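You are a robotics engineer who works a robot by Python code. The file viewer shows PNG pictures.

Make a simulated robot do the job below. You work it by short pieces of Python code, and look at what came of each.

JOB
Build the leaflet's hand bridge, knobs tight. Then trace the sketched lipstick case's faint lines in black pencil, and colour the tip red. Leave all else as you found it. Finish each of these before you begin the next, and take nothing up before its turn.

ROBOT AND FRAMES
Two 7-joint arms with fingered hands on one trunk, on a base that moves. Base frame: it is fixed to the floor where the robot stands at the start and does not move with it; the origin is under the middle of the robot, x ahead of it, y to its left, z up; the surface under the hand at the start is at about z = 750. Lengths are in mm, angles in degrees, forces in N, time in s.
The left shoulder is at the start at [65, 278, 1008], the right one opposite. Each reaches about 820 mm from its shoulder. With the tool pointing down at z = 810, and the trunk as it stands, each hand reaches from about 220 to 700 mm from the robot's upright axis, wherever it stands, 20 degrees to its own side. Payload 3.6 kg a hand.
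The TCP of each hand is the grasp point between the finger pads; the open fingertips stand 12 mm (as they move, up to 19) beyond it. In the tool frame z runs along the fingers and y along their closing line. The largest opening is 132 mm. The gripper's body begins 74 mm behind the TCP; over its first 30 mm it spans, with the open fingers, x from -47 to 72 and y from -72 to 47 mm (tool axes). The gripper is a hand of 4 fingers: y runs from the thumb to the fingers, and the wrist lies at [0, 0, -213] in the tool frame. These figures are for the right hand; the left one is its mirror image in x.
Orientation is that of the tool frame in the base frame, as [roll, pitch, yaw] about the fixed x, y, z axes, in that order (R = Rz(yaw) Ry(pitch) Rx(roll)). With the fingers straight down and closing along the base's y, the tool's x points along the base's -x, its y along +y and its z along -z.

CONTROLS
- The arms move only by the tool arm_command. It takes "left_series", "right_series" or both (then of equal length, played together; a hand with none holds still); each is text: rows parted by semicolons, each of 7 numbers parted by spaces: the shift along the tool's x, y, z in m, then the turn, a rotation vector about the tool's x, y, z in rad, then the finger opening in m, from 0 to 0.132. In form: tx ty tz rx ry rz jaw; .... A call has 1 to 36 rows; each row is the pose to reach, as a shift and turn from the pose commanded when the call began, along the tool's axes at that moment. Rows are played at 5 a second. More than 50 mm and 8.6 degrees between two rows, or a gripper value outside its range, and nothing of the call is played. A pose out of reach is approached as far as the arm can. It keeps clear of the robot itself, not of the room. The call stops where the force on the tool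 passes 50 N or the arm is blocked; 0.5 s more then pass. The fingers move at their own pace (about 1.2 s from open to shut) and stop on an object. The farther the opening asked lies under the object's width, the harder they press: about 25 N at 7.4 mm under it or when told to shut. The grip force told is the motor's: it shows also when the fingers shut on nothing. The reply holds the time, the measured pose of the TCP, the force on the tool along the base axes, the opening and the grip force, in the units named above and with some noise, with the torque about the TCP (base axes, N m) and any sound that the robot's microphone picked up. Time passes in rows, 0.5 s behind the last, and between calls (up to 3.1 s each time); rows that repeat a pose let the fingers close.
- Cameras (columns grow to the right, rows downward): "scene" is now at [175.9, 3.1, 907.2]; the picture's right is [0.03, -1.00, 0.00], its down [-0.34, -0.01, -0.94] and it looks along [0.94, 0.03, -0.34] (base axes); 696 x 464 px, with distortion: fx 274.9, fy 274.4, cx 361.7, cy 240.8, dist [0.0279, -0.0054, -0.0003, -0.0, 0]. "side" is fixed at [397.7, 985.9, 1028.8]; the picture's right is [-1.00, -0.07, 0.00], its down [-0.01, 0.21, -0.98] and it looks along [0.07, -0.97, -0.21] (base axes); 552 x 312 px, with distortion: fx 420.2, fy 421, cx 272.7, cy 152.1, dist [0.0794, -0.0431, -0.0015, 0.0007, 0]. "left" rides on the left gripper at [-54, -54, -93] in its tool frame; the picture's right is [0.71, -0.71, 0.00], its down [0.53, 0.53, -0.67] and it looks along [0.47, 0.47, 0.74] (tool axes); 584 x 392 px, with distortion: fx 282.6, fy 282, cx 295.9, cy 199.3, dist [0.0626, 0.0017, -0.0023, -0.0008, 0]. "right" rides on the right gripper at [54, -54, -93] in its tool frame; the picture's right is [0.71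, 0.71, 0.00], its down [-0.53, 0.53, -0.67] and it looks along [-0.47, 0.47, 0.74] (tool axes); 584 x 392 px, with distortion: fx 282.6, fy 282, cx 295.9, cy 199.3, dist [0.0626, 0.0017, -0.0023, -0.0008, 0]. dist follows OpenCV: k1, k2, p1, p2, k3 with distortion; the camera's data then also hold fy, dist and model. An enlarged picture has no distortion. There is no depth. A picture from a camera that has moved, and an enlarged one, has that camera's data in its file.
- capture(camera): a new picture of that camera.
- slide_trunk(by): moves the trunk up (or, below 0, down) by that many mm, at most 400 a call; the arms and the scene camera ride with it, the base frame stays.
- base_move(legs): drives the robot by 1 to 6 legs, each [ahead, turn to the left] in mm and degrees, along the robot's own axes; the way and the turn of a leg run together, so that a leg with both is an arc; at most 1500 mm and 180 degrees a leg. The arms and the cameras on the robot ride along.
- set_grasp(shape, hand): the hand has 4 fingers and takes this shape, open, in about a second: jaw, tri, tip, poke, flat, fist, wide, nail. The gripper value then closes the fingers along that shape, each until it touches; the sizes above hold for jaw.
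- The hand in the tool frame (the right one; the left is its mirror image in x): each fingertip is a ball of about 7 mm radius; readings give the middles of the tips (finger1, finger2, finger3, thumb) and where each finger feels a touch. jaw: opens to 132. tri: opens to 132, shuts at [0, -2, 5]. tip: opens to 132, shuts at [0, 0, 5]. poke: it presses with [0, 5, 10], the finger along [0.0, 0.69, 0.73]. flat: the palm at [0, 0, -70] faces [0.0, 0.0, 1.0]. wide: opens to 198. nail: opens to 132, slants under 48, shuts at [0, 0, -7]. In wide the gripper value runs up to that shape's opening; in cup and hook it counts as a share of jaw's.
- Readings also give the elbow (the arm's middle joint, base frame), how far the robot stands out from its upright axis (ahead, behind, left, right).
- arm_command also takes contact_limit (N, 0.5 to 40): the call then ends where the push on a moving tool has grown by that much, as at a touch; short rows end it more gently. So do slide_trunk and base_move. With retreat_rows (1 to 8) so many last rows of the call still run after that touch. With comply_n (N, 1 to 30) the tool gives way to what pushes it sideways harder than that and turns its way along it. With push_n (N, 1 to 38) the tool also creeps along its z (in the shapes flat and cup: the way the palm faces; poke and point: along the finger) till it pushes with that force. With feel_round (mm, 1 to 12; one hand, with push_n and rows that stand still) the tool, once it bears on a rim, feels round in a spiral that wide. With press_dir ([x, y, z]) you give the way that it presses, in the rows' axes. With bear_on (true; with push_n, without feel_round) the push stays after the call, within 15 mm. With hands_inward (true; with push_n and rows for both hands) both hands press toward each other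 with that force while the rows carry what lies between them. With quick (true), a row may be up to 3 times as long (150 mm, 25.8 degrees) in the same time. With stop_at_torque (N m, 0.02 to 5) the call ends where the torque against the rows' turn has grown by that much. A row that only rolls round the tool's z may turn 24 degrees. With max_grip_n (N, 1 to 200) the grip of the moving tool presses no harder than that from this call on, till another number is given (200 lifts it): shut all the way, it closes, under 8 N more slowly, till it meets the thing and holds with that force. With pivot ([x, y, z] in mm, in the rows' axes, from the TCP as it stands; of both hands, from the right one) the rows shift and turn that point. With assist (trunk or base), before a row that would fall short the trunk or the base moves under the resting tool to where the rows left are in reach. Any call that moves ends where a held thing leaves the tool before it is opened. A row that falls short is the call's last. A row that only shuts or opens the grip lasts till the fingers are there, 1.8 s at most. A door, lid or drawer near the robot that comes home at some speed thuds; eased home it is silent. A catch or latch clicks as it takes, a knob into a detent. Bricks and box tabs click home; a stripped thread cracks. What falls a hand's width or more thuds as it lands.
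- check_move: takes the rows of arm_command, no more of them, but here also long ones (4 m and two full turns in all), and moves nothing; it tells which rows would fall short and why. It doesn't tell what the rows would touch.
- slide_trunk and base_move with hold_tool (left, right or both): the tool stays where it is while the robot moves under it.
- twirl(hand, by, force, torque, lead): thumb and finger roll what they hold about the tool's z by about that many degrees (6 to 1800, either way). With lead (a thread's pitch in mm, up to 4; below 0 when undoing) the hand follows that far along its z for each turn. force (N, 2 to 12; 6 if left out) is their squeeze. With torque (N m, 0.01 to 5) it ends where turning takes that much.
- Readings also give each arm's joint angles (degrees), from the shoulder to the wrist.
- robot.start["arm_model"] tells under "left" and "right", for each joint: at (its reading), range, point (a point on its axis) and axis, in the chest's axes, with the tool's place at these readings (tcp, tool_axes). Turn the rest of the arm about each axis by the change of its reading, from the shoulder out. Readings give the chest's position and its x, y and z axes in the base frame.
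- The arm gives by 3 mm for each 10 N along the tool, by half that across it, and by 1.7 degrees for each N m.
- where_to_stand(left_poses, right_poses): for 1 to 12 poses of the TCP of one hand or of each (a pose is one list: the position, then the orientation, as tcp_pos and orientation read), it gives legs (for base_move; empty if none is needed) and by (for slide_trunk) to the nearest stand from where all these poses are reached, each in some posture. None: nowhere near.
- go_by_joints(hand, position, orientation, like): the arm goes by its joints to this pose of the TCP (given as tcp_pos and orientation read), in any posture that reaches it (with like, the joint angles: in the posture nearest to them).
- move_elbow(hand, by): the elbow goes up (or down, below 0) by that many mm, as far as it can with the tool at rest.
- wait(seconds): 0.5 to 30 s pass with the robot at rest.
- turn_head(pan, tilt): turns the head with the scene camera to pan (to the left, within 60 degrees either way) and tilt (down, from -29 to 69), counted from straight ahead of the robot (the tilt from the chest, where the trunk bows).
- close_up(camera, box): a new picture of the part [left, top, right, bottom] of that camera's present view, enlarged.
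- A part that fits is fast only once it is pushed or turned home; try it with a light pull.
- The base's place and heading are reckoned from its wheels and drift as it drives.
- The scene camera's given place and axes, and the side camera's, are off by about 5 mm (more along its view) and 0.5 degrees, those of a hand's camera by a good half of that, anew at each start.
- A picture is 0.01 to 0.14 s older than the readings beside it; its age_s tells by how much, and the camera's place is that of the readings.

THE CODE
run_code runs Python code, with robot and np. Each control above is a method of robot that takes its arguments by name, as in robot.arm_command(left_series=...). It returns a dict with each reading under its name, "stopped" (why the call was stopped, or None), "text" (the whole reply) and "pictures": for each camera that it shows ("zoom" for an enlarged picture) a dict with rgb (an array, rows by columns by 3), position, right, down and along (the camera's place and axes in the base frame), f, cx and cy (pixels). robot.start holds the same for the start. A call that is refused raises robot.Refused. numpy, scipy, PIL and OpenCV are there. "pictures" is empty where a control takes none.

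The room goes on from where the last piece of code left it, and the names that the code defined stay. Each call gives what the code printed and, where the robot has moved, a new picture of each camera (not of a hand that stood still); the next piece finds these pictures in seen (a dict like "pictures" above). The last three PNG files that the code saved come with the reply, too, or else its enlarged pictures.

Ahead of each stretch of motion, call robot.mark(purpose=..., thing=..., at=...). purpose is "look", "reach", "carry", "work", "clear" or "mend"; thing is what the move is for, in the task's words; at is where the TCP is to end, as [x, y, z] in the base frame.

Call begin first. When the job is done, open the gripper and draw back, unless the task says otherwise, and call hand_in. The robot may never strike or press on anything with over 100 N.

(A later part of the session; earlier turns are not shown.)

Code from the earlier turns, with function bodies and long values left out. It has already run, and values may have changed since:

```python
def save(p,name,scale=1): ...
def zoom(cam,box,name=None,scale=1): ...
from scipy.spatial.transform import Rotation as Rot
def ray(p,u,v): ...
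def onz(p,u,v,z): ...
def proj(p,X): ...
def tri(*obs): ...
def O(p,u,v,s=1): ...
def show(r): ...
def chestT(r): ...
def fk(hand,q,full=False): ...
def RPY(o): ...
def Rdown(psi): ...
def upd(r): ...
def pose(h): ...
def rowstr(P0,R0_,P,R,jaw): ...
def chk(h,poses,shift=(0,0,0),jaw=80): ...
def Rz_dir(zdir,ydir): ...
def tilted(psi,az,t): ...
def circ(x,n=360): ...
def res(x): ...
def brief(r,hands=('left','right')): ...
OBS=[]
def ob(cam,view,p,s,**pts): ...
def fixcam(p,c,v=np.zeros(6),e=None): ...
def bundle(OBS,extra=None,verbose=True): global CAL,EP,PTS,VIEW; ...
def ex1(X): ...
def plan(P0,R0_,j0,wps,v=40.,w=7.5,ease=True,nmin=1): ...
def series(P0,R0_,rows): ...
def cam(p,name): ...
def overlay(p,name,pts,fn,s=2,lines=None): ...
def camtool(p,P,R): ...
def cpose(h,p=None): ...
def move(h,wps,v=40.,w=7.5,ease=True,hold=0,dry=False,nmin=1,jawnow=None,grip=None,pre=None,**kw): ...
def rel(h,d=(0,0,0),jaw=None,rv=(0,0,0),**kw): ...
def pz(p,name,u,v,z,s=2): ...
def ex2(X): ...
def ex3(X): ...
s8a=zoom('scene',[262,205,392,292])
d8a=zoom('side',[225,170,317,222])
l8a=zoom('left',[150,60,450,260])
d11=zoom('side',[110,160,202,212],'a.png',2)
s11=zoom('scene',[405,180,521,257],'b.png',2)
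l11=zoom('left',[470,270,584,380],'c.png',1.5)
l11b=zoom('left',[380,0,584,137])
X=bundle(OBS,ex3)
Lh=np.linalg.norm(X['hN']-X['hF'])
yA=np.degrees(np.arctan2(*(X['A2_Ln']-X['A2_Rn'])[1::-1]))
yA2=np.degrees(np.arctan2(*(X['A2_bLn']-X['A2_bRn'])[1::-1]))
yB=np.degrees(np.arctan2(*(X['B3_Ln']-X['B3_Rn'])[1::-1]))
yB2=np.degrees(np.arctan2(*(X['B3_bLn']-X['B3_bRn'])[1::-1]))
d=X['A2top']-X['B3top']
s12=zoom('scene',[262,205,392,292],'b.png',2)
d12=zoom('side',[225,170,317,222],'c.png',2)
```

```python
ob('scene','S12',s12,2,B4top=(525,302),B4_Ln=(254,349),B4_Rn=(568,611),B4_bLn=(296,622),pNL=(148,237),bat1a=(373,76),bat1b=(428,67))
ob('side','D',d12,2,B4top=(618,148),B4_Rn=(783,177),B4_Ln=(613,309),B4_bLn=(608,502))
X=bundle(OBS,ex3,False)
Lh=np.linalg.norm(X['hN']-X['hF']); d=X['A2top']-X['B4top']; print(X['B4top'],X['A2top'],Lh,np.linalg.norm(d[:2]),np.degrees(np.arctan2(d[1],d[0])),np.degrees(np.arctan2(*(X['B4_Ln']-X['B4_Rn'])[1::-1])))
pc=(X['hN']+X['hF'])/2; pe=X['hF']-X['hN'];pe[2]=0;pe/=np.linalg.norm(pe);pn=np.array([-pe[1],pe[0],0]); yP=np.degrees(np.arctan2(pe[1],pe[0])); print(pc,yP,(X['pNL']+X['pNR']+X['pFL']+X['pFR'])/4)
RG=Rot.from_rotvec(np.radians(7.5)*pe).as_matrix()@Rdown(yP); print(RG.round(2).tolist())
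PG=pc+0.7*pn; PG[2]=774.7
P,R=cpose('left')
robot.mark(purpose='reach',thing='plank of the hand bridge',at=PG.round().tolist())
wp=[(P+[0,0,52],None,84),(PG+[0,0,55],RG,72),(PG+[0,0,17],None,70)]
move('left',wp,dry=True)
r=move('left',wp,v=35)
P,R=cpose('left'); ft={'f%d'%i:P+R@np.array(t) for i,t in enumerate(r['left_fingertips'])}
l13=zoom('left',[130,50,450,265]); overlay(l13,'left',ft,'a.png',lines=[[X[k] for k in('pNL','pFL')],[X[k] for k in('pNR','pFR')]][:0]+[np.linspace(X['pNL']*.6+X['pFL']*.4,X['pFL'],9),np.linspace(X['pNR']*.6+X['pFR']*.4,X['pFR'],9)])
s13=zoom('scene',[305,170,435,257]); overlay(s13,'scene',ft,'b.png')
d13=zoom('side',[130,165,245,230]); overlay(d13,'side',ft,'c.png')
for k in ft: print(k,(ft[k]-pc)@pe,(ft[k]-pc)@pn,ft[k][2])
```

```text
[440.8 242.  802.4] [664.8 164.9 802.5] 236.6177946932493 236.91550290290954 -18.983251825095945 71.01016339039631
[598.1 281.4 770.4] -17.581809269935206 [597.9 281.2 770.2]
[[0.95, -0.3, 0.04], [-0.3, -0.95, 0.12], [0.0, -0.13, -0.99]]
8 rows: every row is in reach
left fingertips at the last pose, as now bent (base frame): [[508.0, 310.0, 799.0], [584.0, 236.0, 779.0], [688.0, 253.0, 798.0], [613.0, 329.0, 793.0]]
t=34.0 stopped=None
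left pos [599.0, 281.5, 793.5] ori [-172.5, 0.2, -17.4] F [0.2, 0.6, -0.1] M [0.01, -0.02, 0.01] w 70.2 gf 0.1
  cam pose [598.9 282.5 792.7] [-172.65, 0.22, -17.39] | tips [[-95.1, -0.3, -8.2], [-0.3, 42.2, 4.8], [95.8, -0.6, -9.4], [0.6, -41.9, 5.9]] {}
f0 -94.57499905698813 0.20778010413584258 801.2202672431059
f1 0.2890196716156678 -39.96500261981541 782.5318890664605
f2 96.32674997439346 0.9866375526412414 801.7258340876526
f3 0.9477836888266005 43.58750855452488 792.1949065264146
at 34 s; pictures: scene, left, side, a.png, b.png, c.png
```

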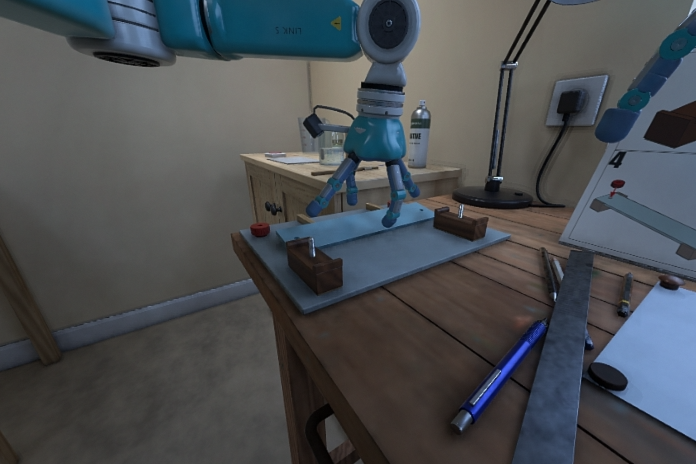

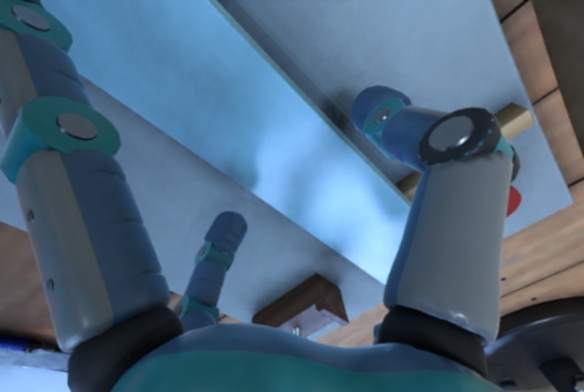

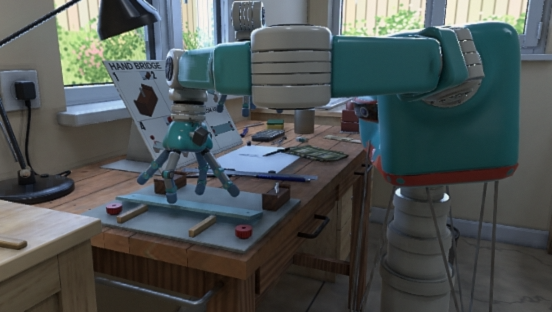

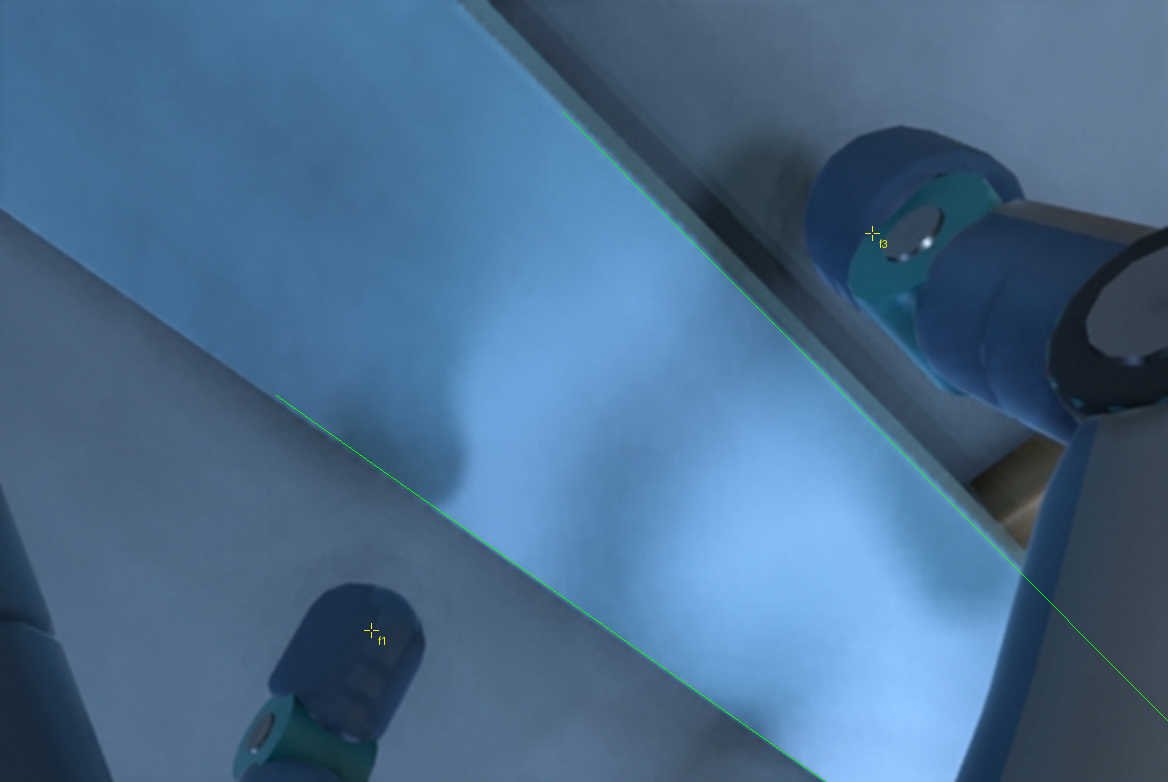

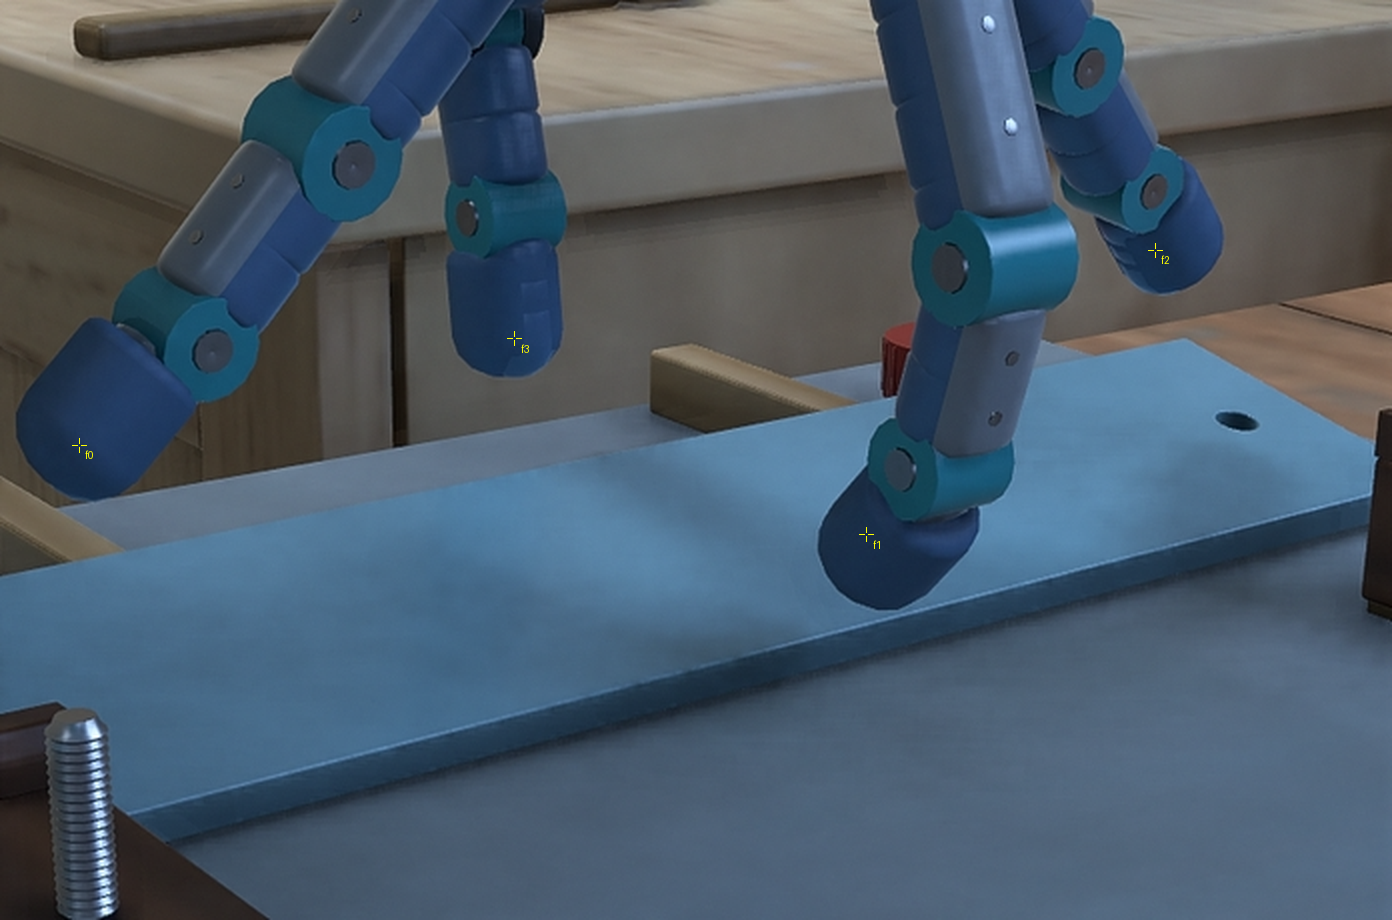

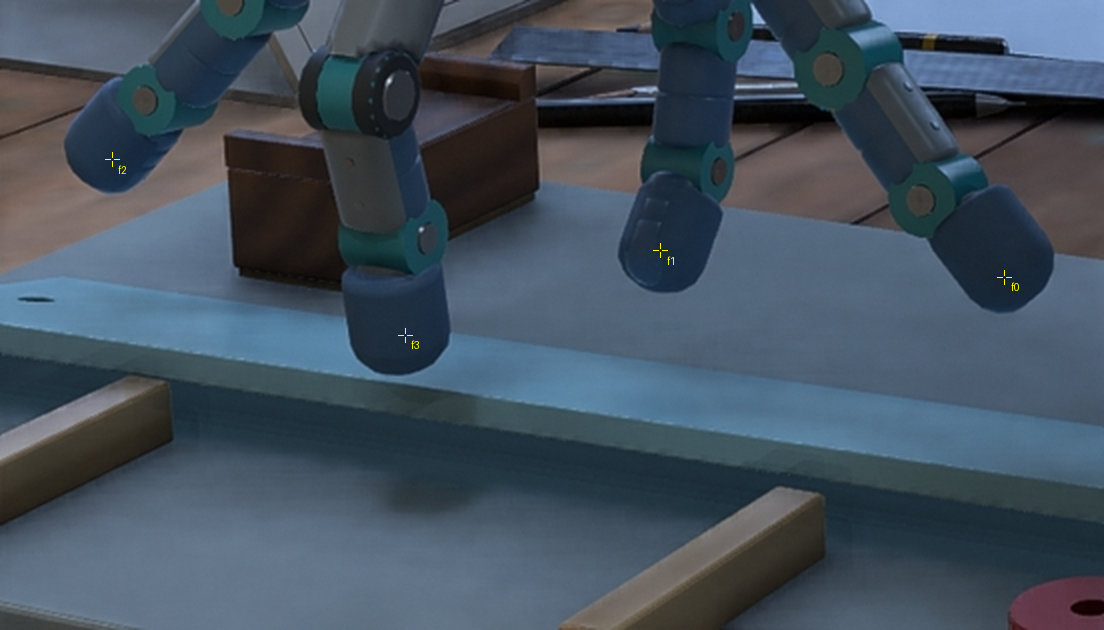

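```python
P,R=cpose('left')
r=move('left',[(np.array([P[0],P[1],770.5])-0.5*pn-0.5*pe,None,None)],v=3.5,ease=False,contact_limit=3.5)
P,R=cpose('left'); ft={'f%d'%i:P+R@np.array(t) for i,t in enumerate(r['left_fingertips'])}
l14=zoom('left',[130,50,450,265]); overlay(l14,'left',ft,'a.png')
s14=zoom('scene',[325,190,425,257]); overlay(s14,'scene',ft,'b.png')
d14=zoom('side',[140,180,232,232]); overlay(d14,'side',ft,'c.png')
for k in ft: print(k,(ft[k]-pc)@pe,(ft[k]-pc)@pn,ft[k][2])
```

```text
t=35.9 stopped=stopped in row 7 (left hand): the force on the tool changed by as much as was asked; the commanded pose now lies on the row's line, as far along as the tool got
left pos [598.7, 282.4, 776.2] ori [-172.6, 0.1, -17.5] F [-0.3, -0.2, 1.9] M [-0.09, 0.01, -0.03] w 70.0 gf 0.1
  cam pose [597.6 282.6 775.4] [-172.82, 0.08, -17.38] | tips [[-95.1, -0.3, -8.2], [-0.1, 41.1, 5.2], [95.8, -0.6, -9.4], [0.6, -41.9, 5.9]] {'left_touch': [None, [1.0, 41.6, 12.9], None, None]}
f0 -95.92841526466084 -0.053337254397220805 783.7499340789209
f1 -0.8138711942434474 -39.11472072160758 765.1501537602136
f2 94.97136799284266 0.7787226255969368 784.7093237777804
f3 -0.39576353965945155 43.32475284421028 774.8216781581559
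at 36 s; pictures: scene, left, side, a.png, b.png, c.png
```

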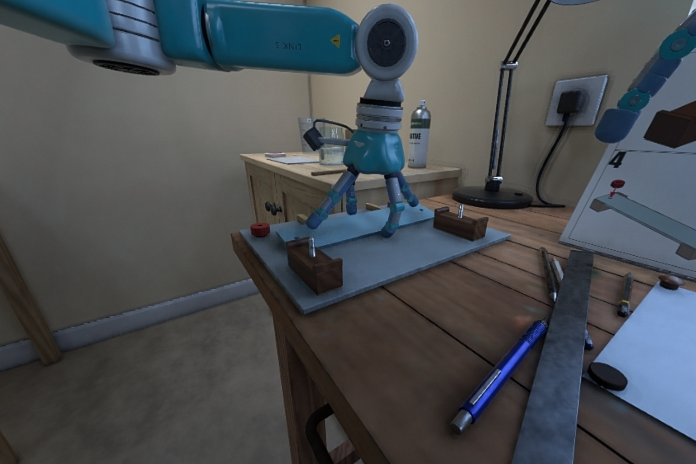

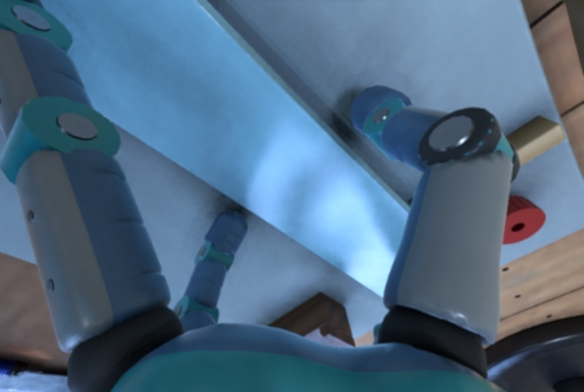

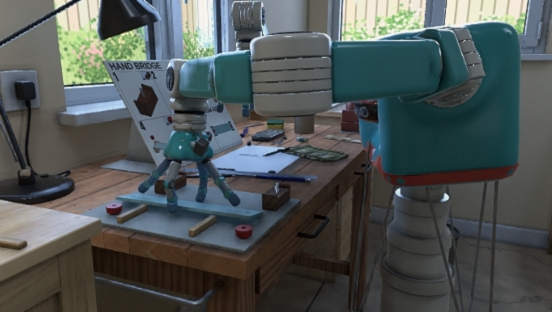

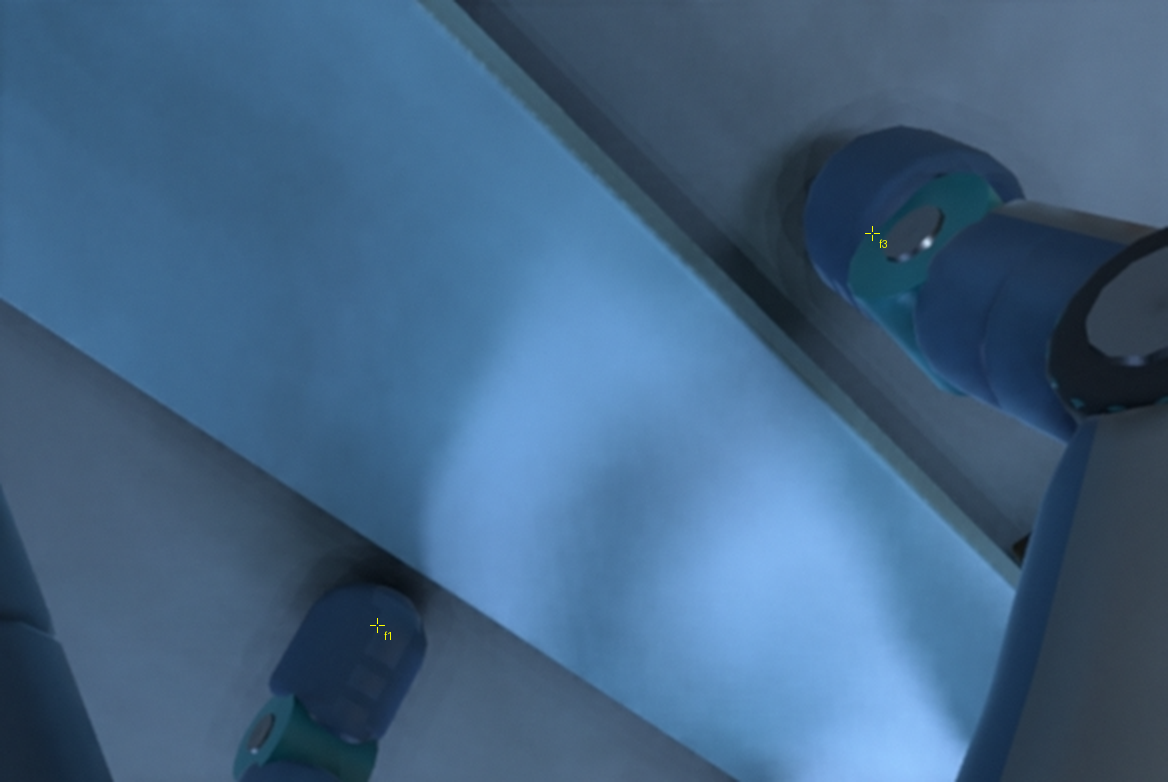

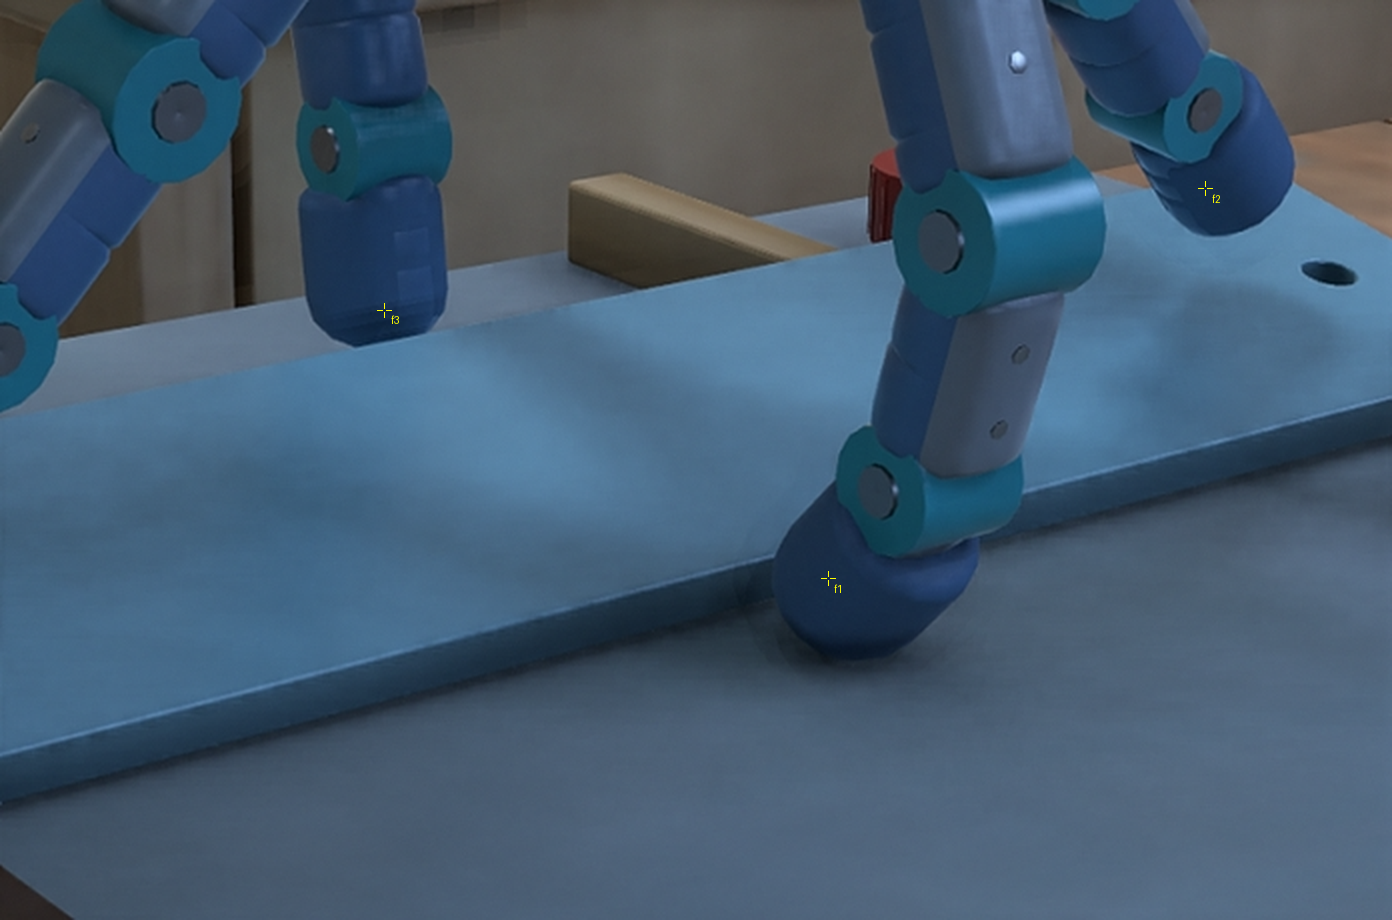

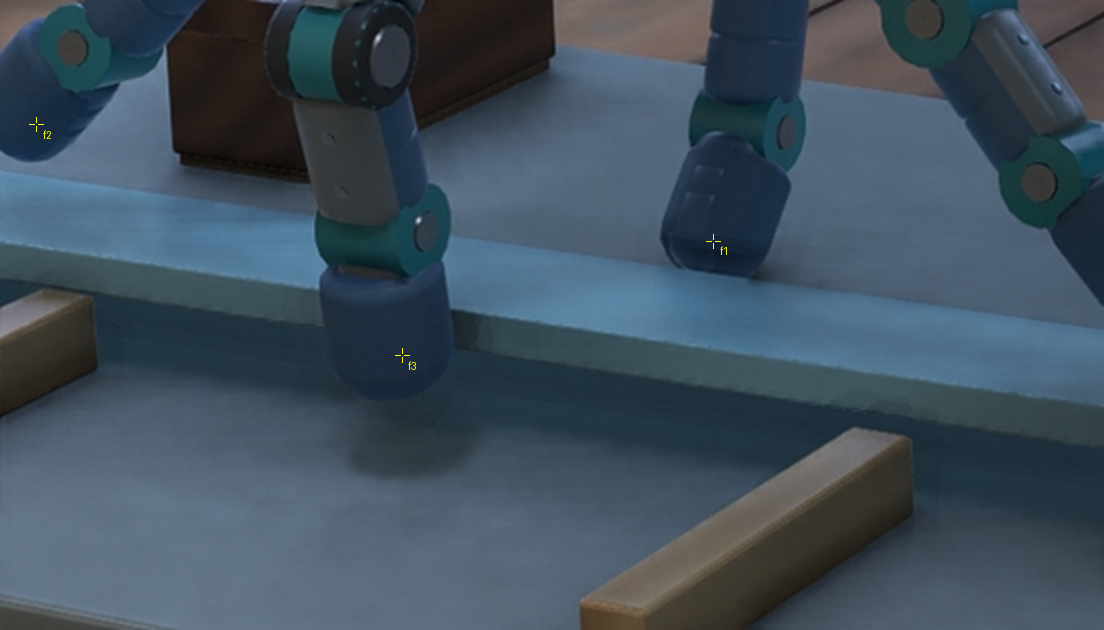

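```python
P,R=cpose('left')
r=move('left',[(P+[0,0,-1.2],None,None)],grip=0,max_grip_n=14,ease=False)
P,R=cpose('left'); ft={'f%d'%i:P+R@np.array(t) for i,t in enumerate(r['left_fingertips'])}
l14=zoom('left',[130,50,450,265]); overlay(l14,'left',ft,'a.png')
s14=zoom('scene',[270,180,450,300]); overlay(s14,'scene',{**ft,**{k:X[k] for k in X if k[0] in 'hp'}},'b.png')
d14=zoom('side',[105,160,275,257]); overlay(d14,'side',{**ft,**{k:X[k] for k in X if k[0] in 'hp'}},'c.png')
```

```text
t=37.6 stopped=None
left pos [598.8, 282.7, 776.1] ori [-172.6, 0.1, -17.5] F [0.6, 1.5, 3.2] M [-0.11, 0.02, -0.01] w 51.7 gf 14.3
  cam pose [598.9 281.7 776. ] [-172.73, -0.03, -17.35] | tips [[-87.7, -0.9, -1.3], [-0.6, 31.7, 3.5], [88.0, -0.1, -3.0], [0.3, -30.6, 5.0]] {'left_touch': [None, [-0.1, 30.6, 10.3], None, [-0.1, -26.4, 5.0]]}
at 38 s; pictures: scene, left, side, a.png, b.png, c.png
```

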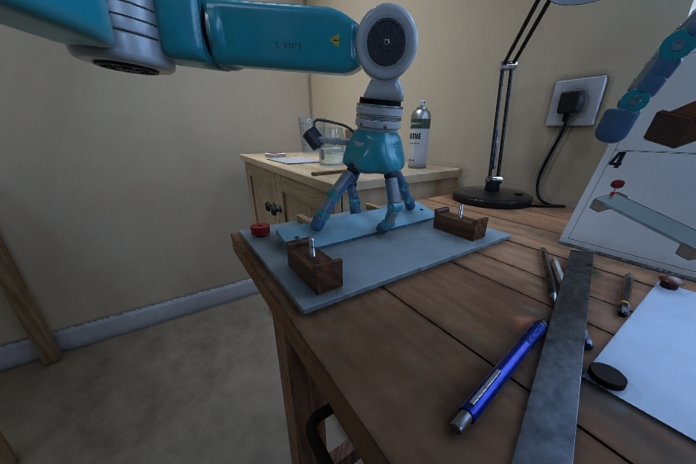

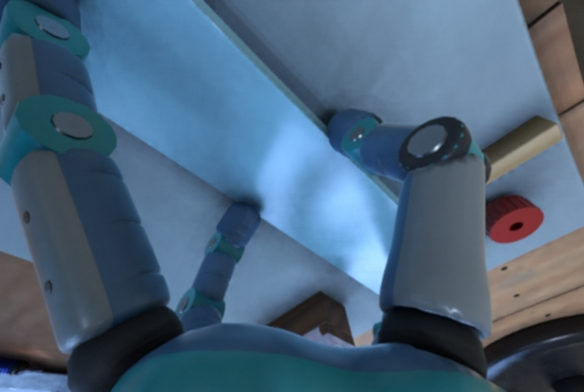

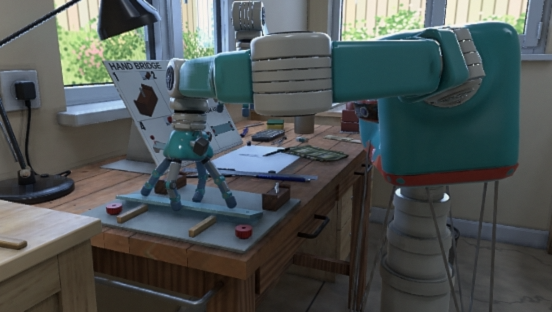

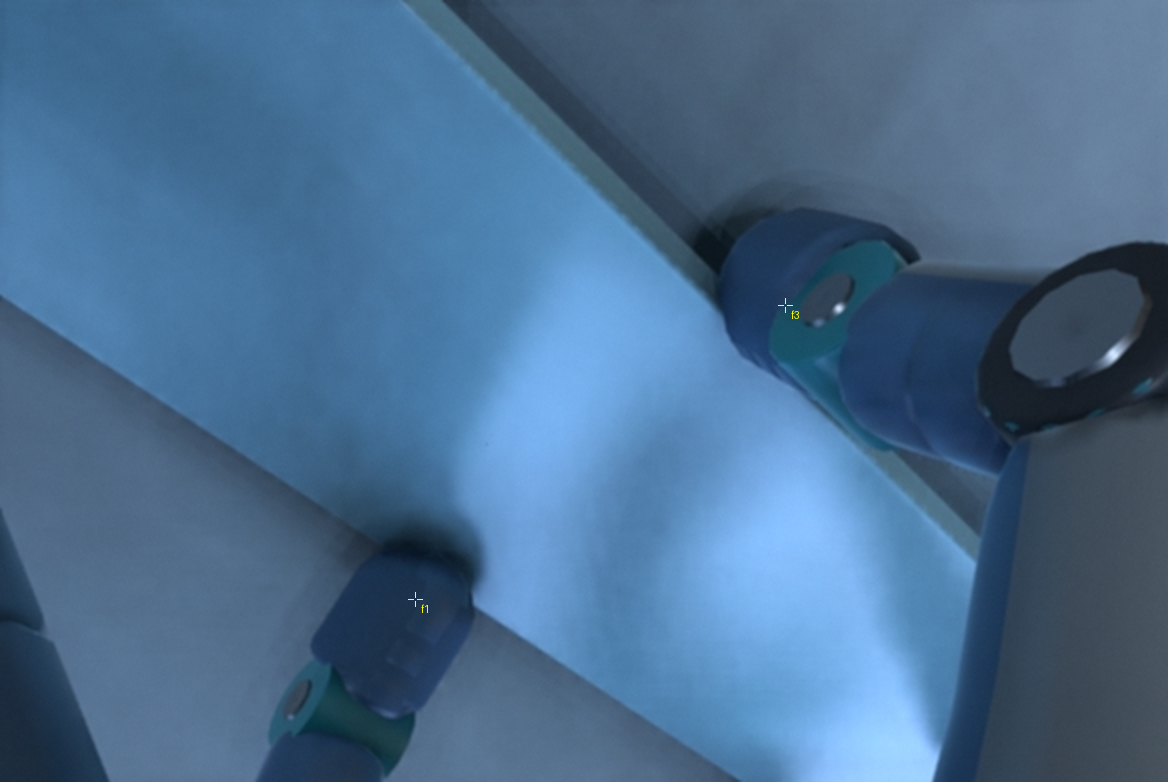

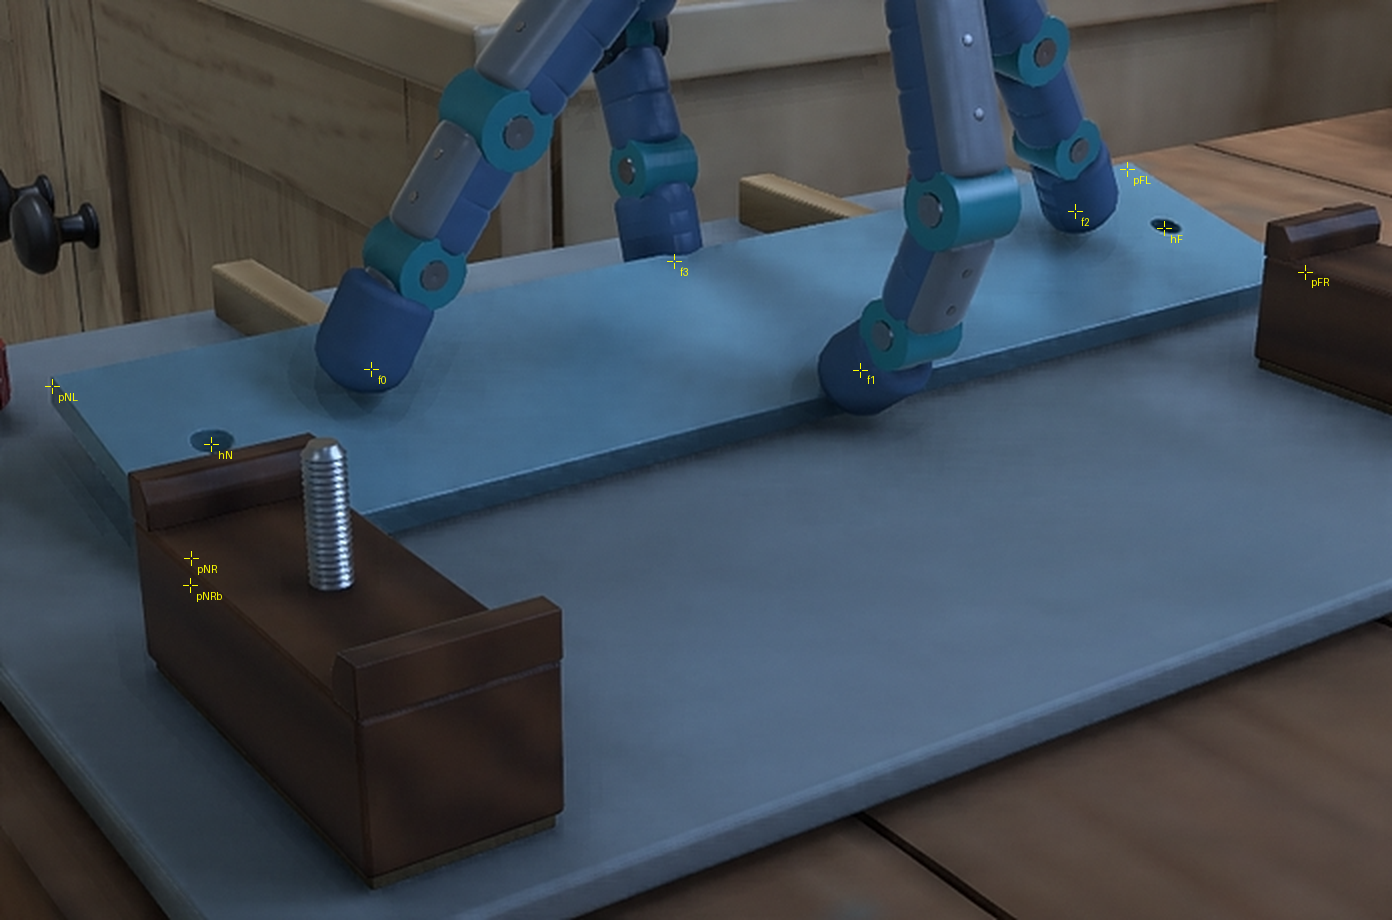

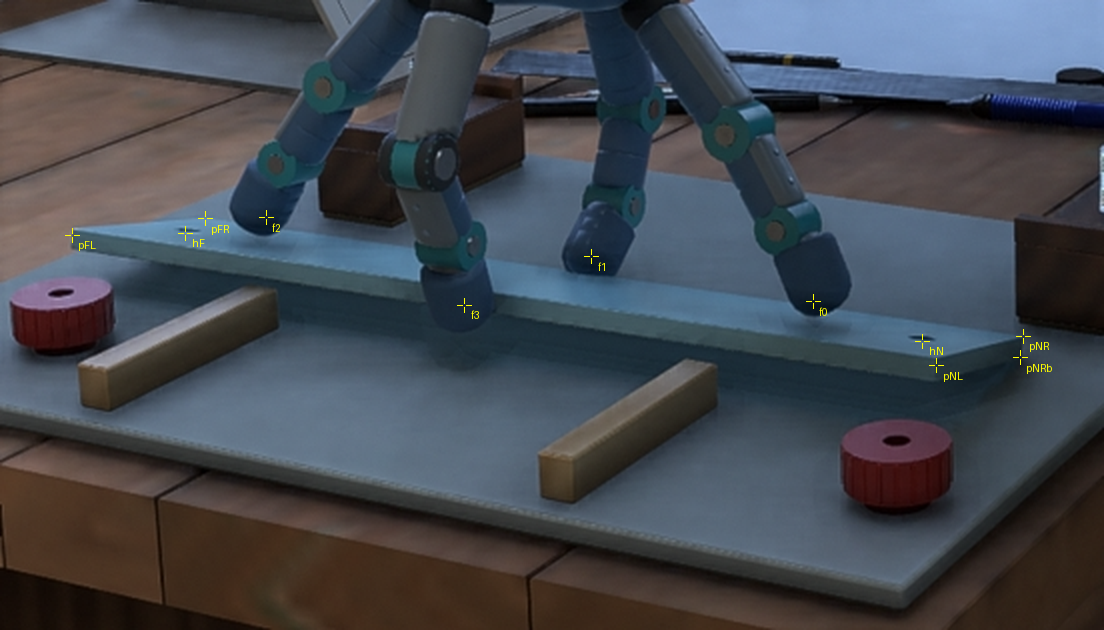

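```python
P,R=cpose('left')
robot.mark(purpose='mend',thing='plank of the hand bridge',at=(P+4*pn).round().tolist())
r=move('left',[(P+4.2*pn,None,None)],v=1.5,ease=False,grip=76)
P,R=cpose('left'); ft={'f%d'%i:P+R@np.array(t) for i,t in enumerate(r['left_fingertips'])}
l15=zoom('left',[130,50,450,265]); overlay(l15,'left',ft,'a.png')
s15=zoom('scene',[270,180,450,300]); overlay(s15,'scene',{**ft,**{k:X[k] for k in X if k[0] in 'hp'}},'b.png')
d15=zoom('side',[105,160,275,257]); overlay(d15,'side',{**ft,**{k:X[k] for k in X if k[0] in 'hp'}},'c.png')
```

```text
t=39.6 stopped=None
left pos [600.5, 286.0, 776.5] ori [-172.4, 0.2, -17.5] F [0.5, 2.0, 4.4] M [-0.1, 0.04, 0.02] w 75.3 gf 0.1
  cam pose [598.9 286.7 776.3] [-172.47, 0.09, -17.52] | tips [[-95.2, 0.3, -8.5], [0.4, 43.6, 5.1], [92.1, 0.2, -5.8], [-0.2, -43.9, 4.6]] {'left_touch': [None, [1.4, 44.6, 12.3], None, None]}
at 40 s; pictures: scene, left, side, a.png, b.png, c.png
```

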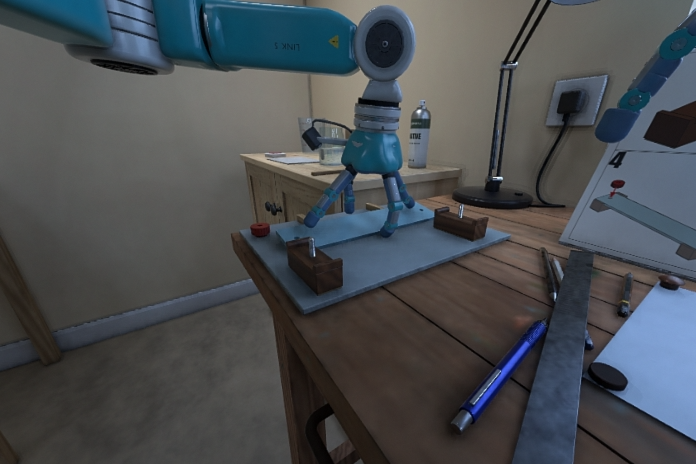

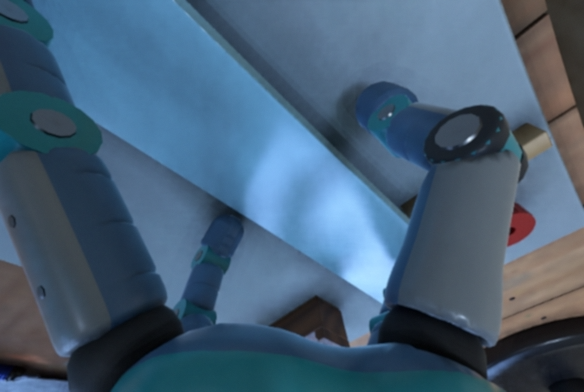

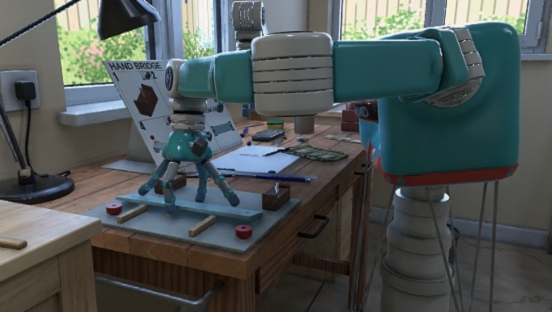

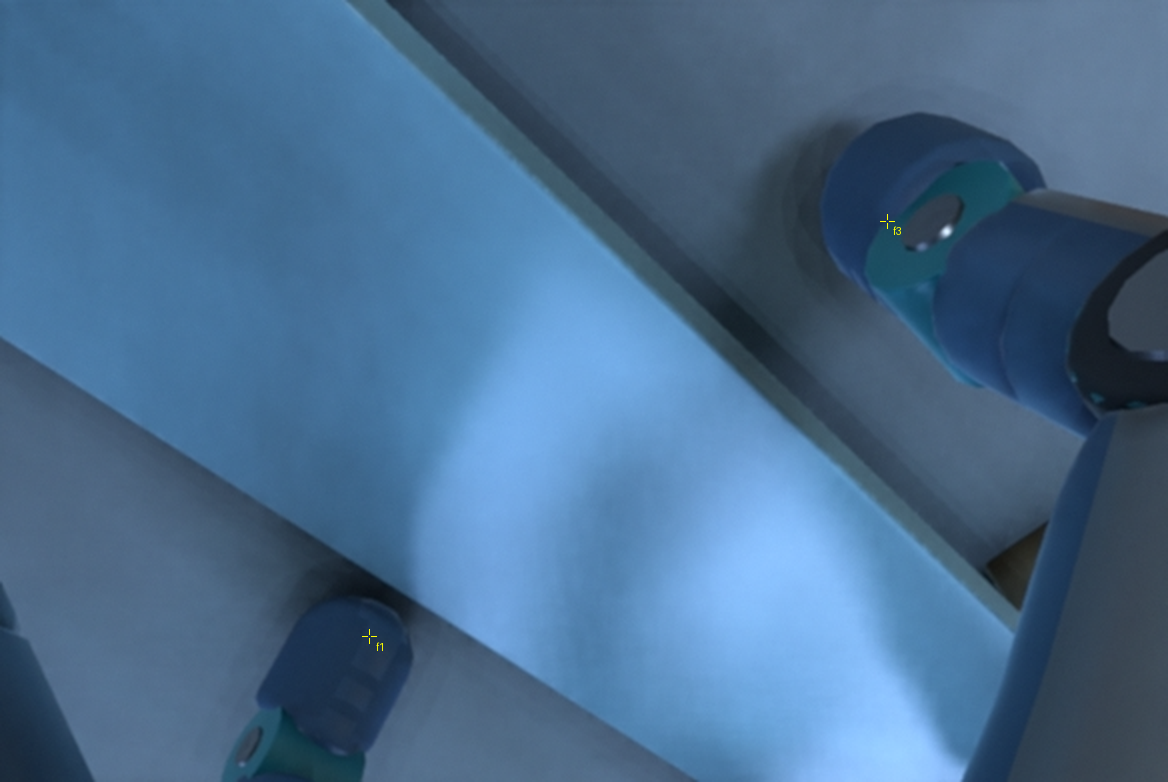

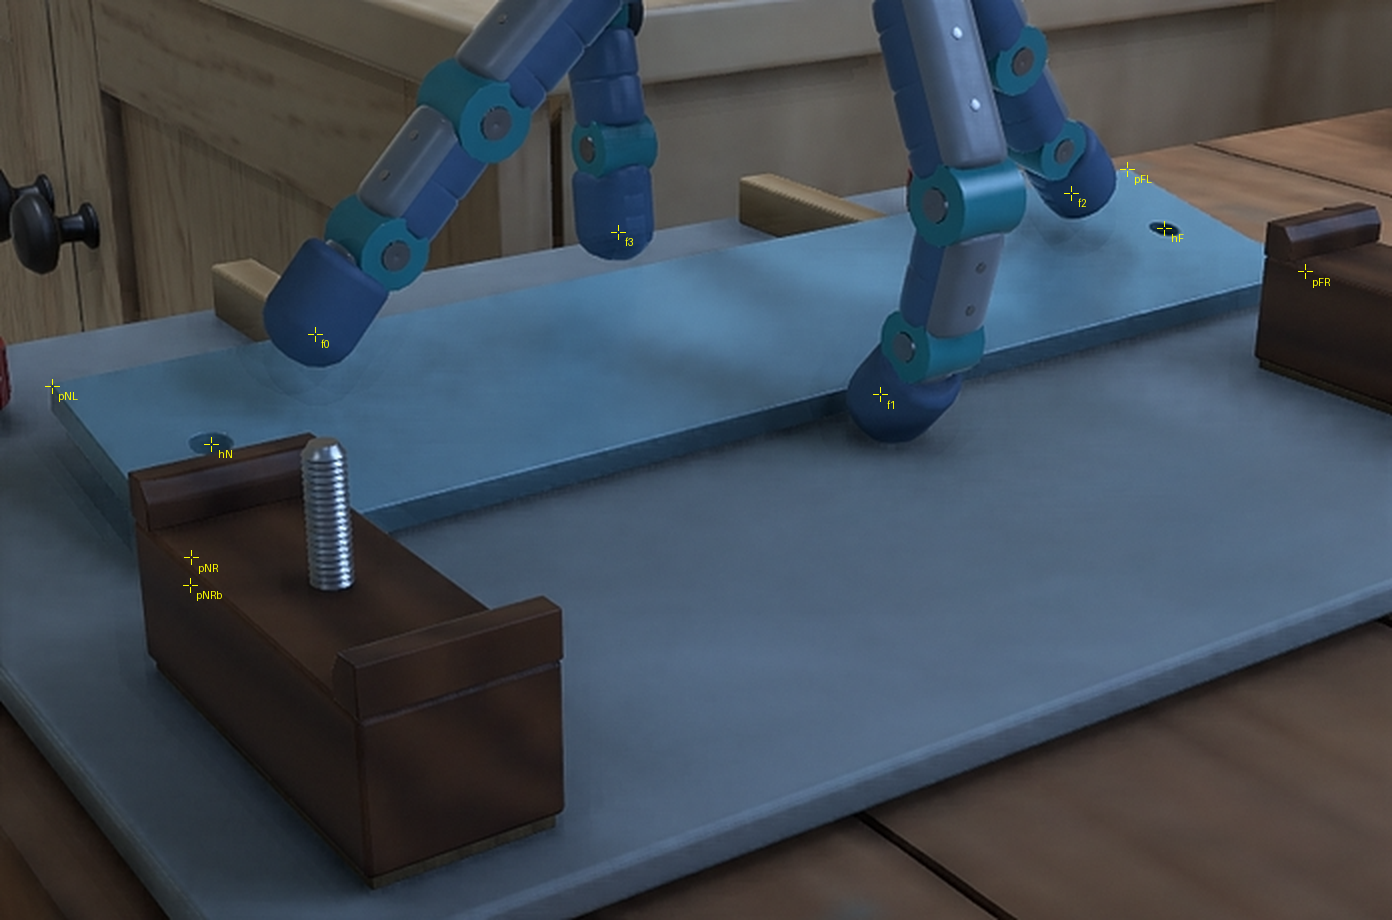

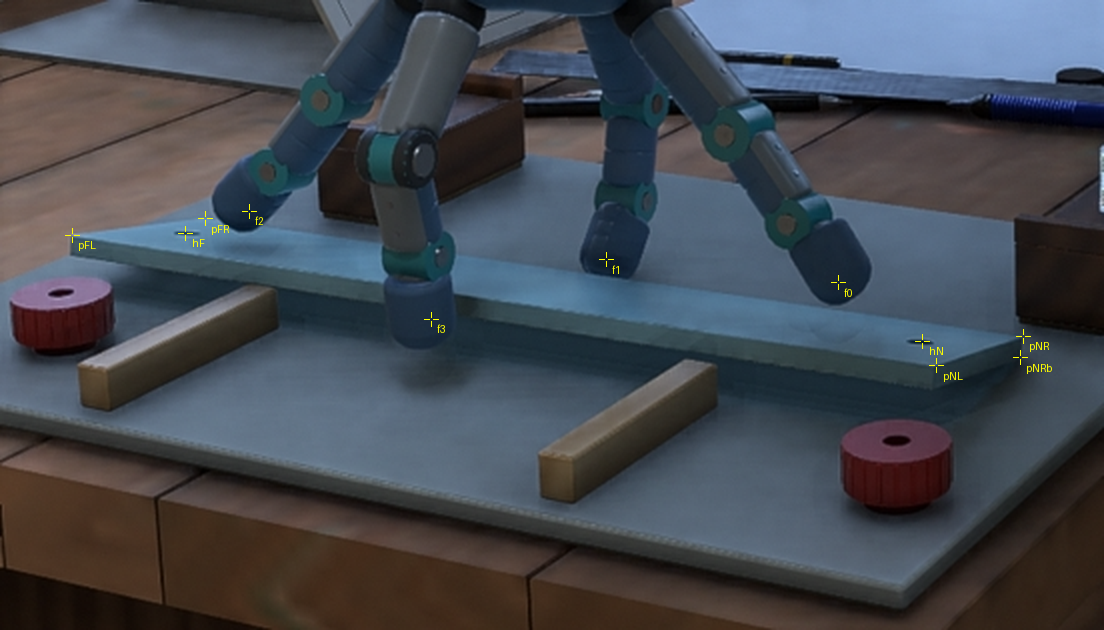

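```python
def stack(camn,box,n=6):
    zs=[robot.close_up(camera=camn,box=box)['pictures']['zoom'] for i in range(n)]
    z=dict(zs[0]); z['rgbf']=np.mean([a['rgb'].astype(float) for a in zs],0); z['rgb']=z['rgbf'].round().astype(np.uint8); return z
def bright(z,lo,hi): return np.clip((z['rgbf']-lo)/(hi-lo)*255,0,255).astype(np.uint8)
a=stack('side',[112,185,204,237]); save(bright(a,10,90),'a.png',2)
b=stack('side',[180,195,272,247]); save(bright(b,10,90),'b.png',2)
c=stack('left',[350,150,450,217]); save(bright(c,10,160),'c.png',2)
```

```text
at 40 s; pictures: a.png, b.png, c.png
```

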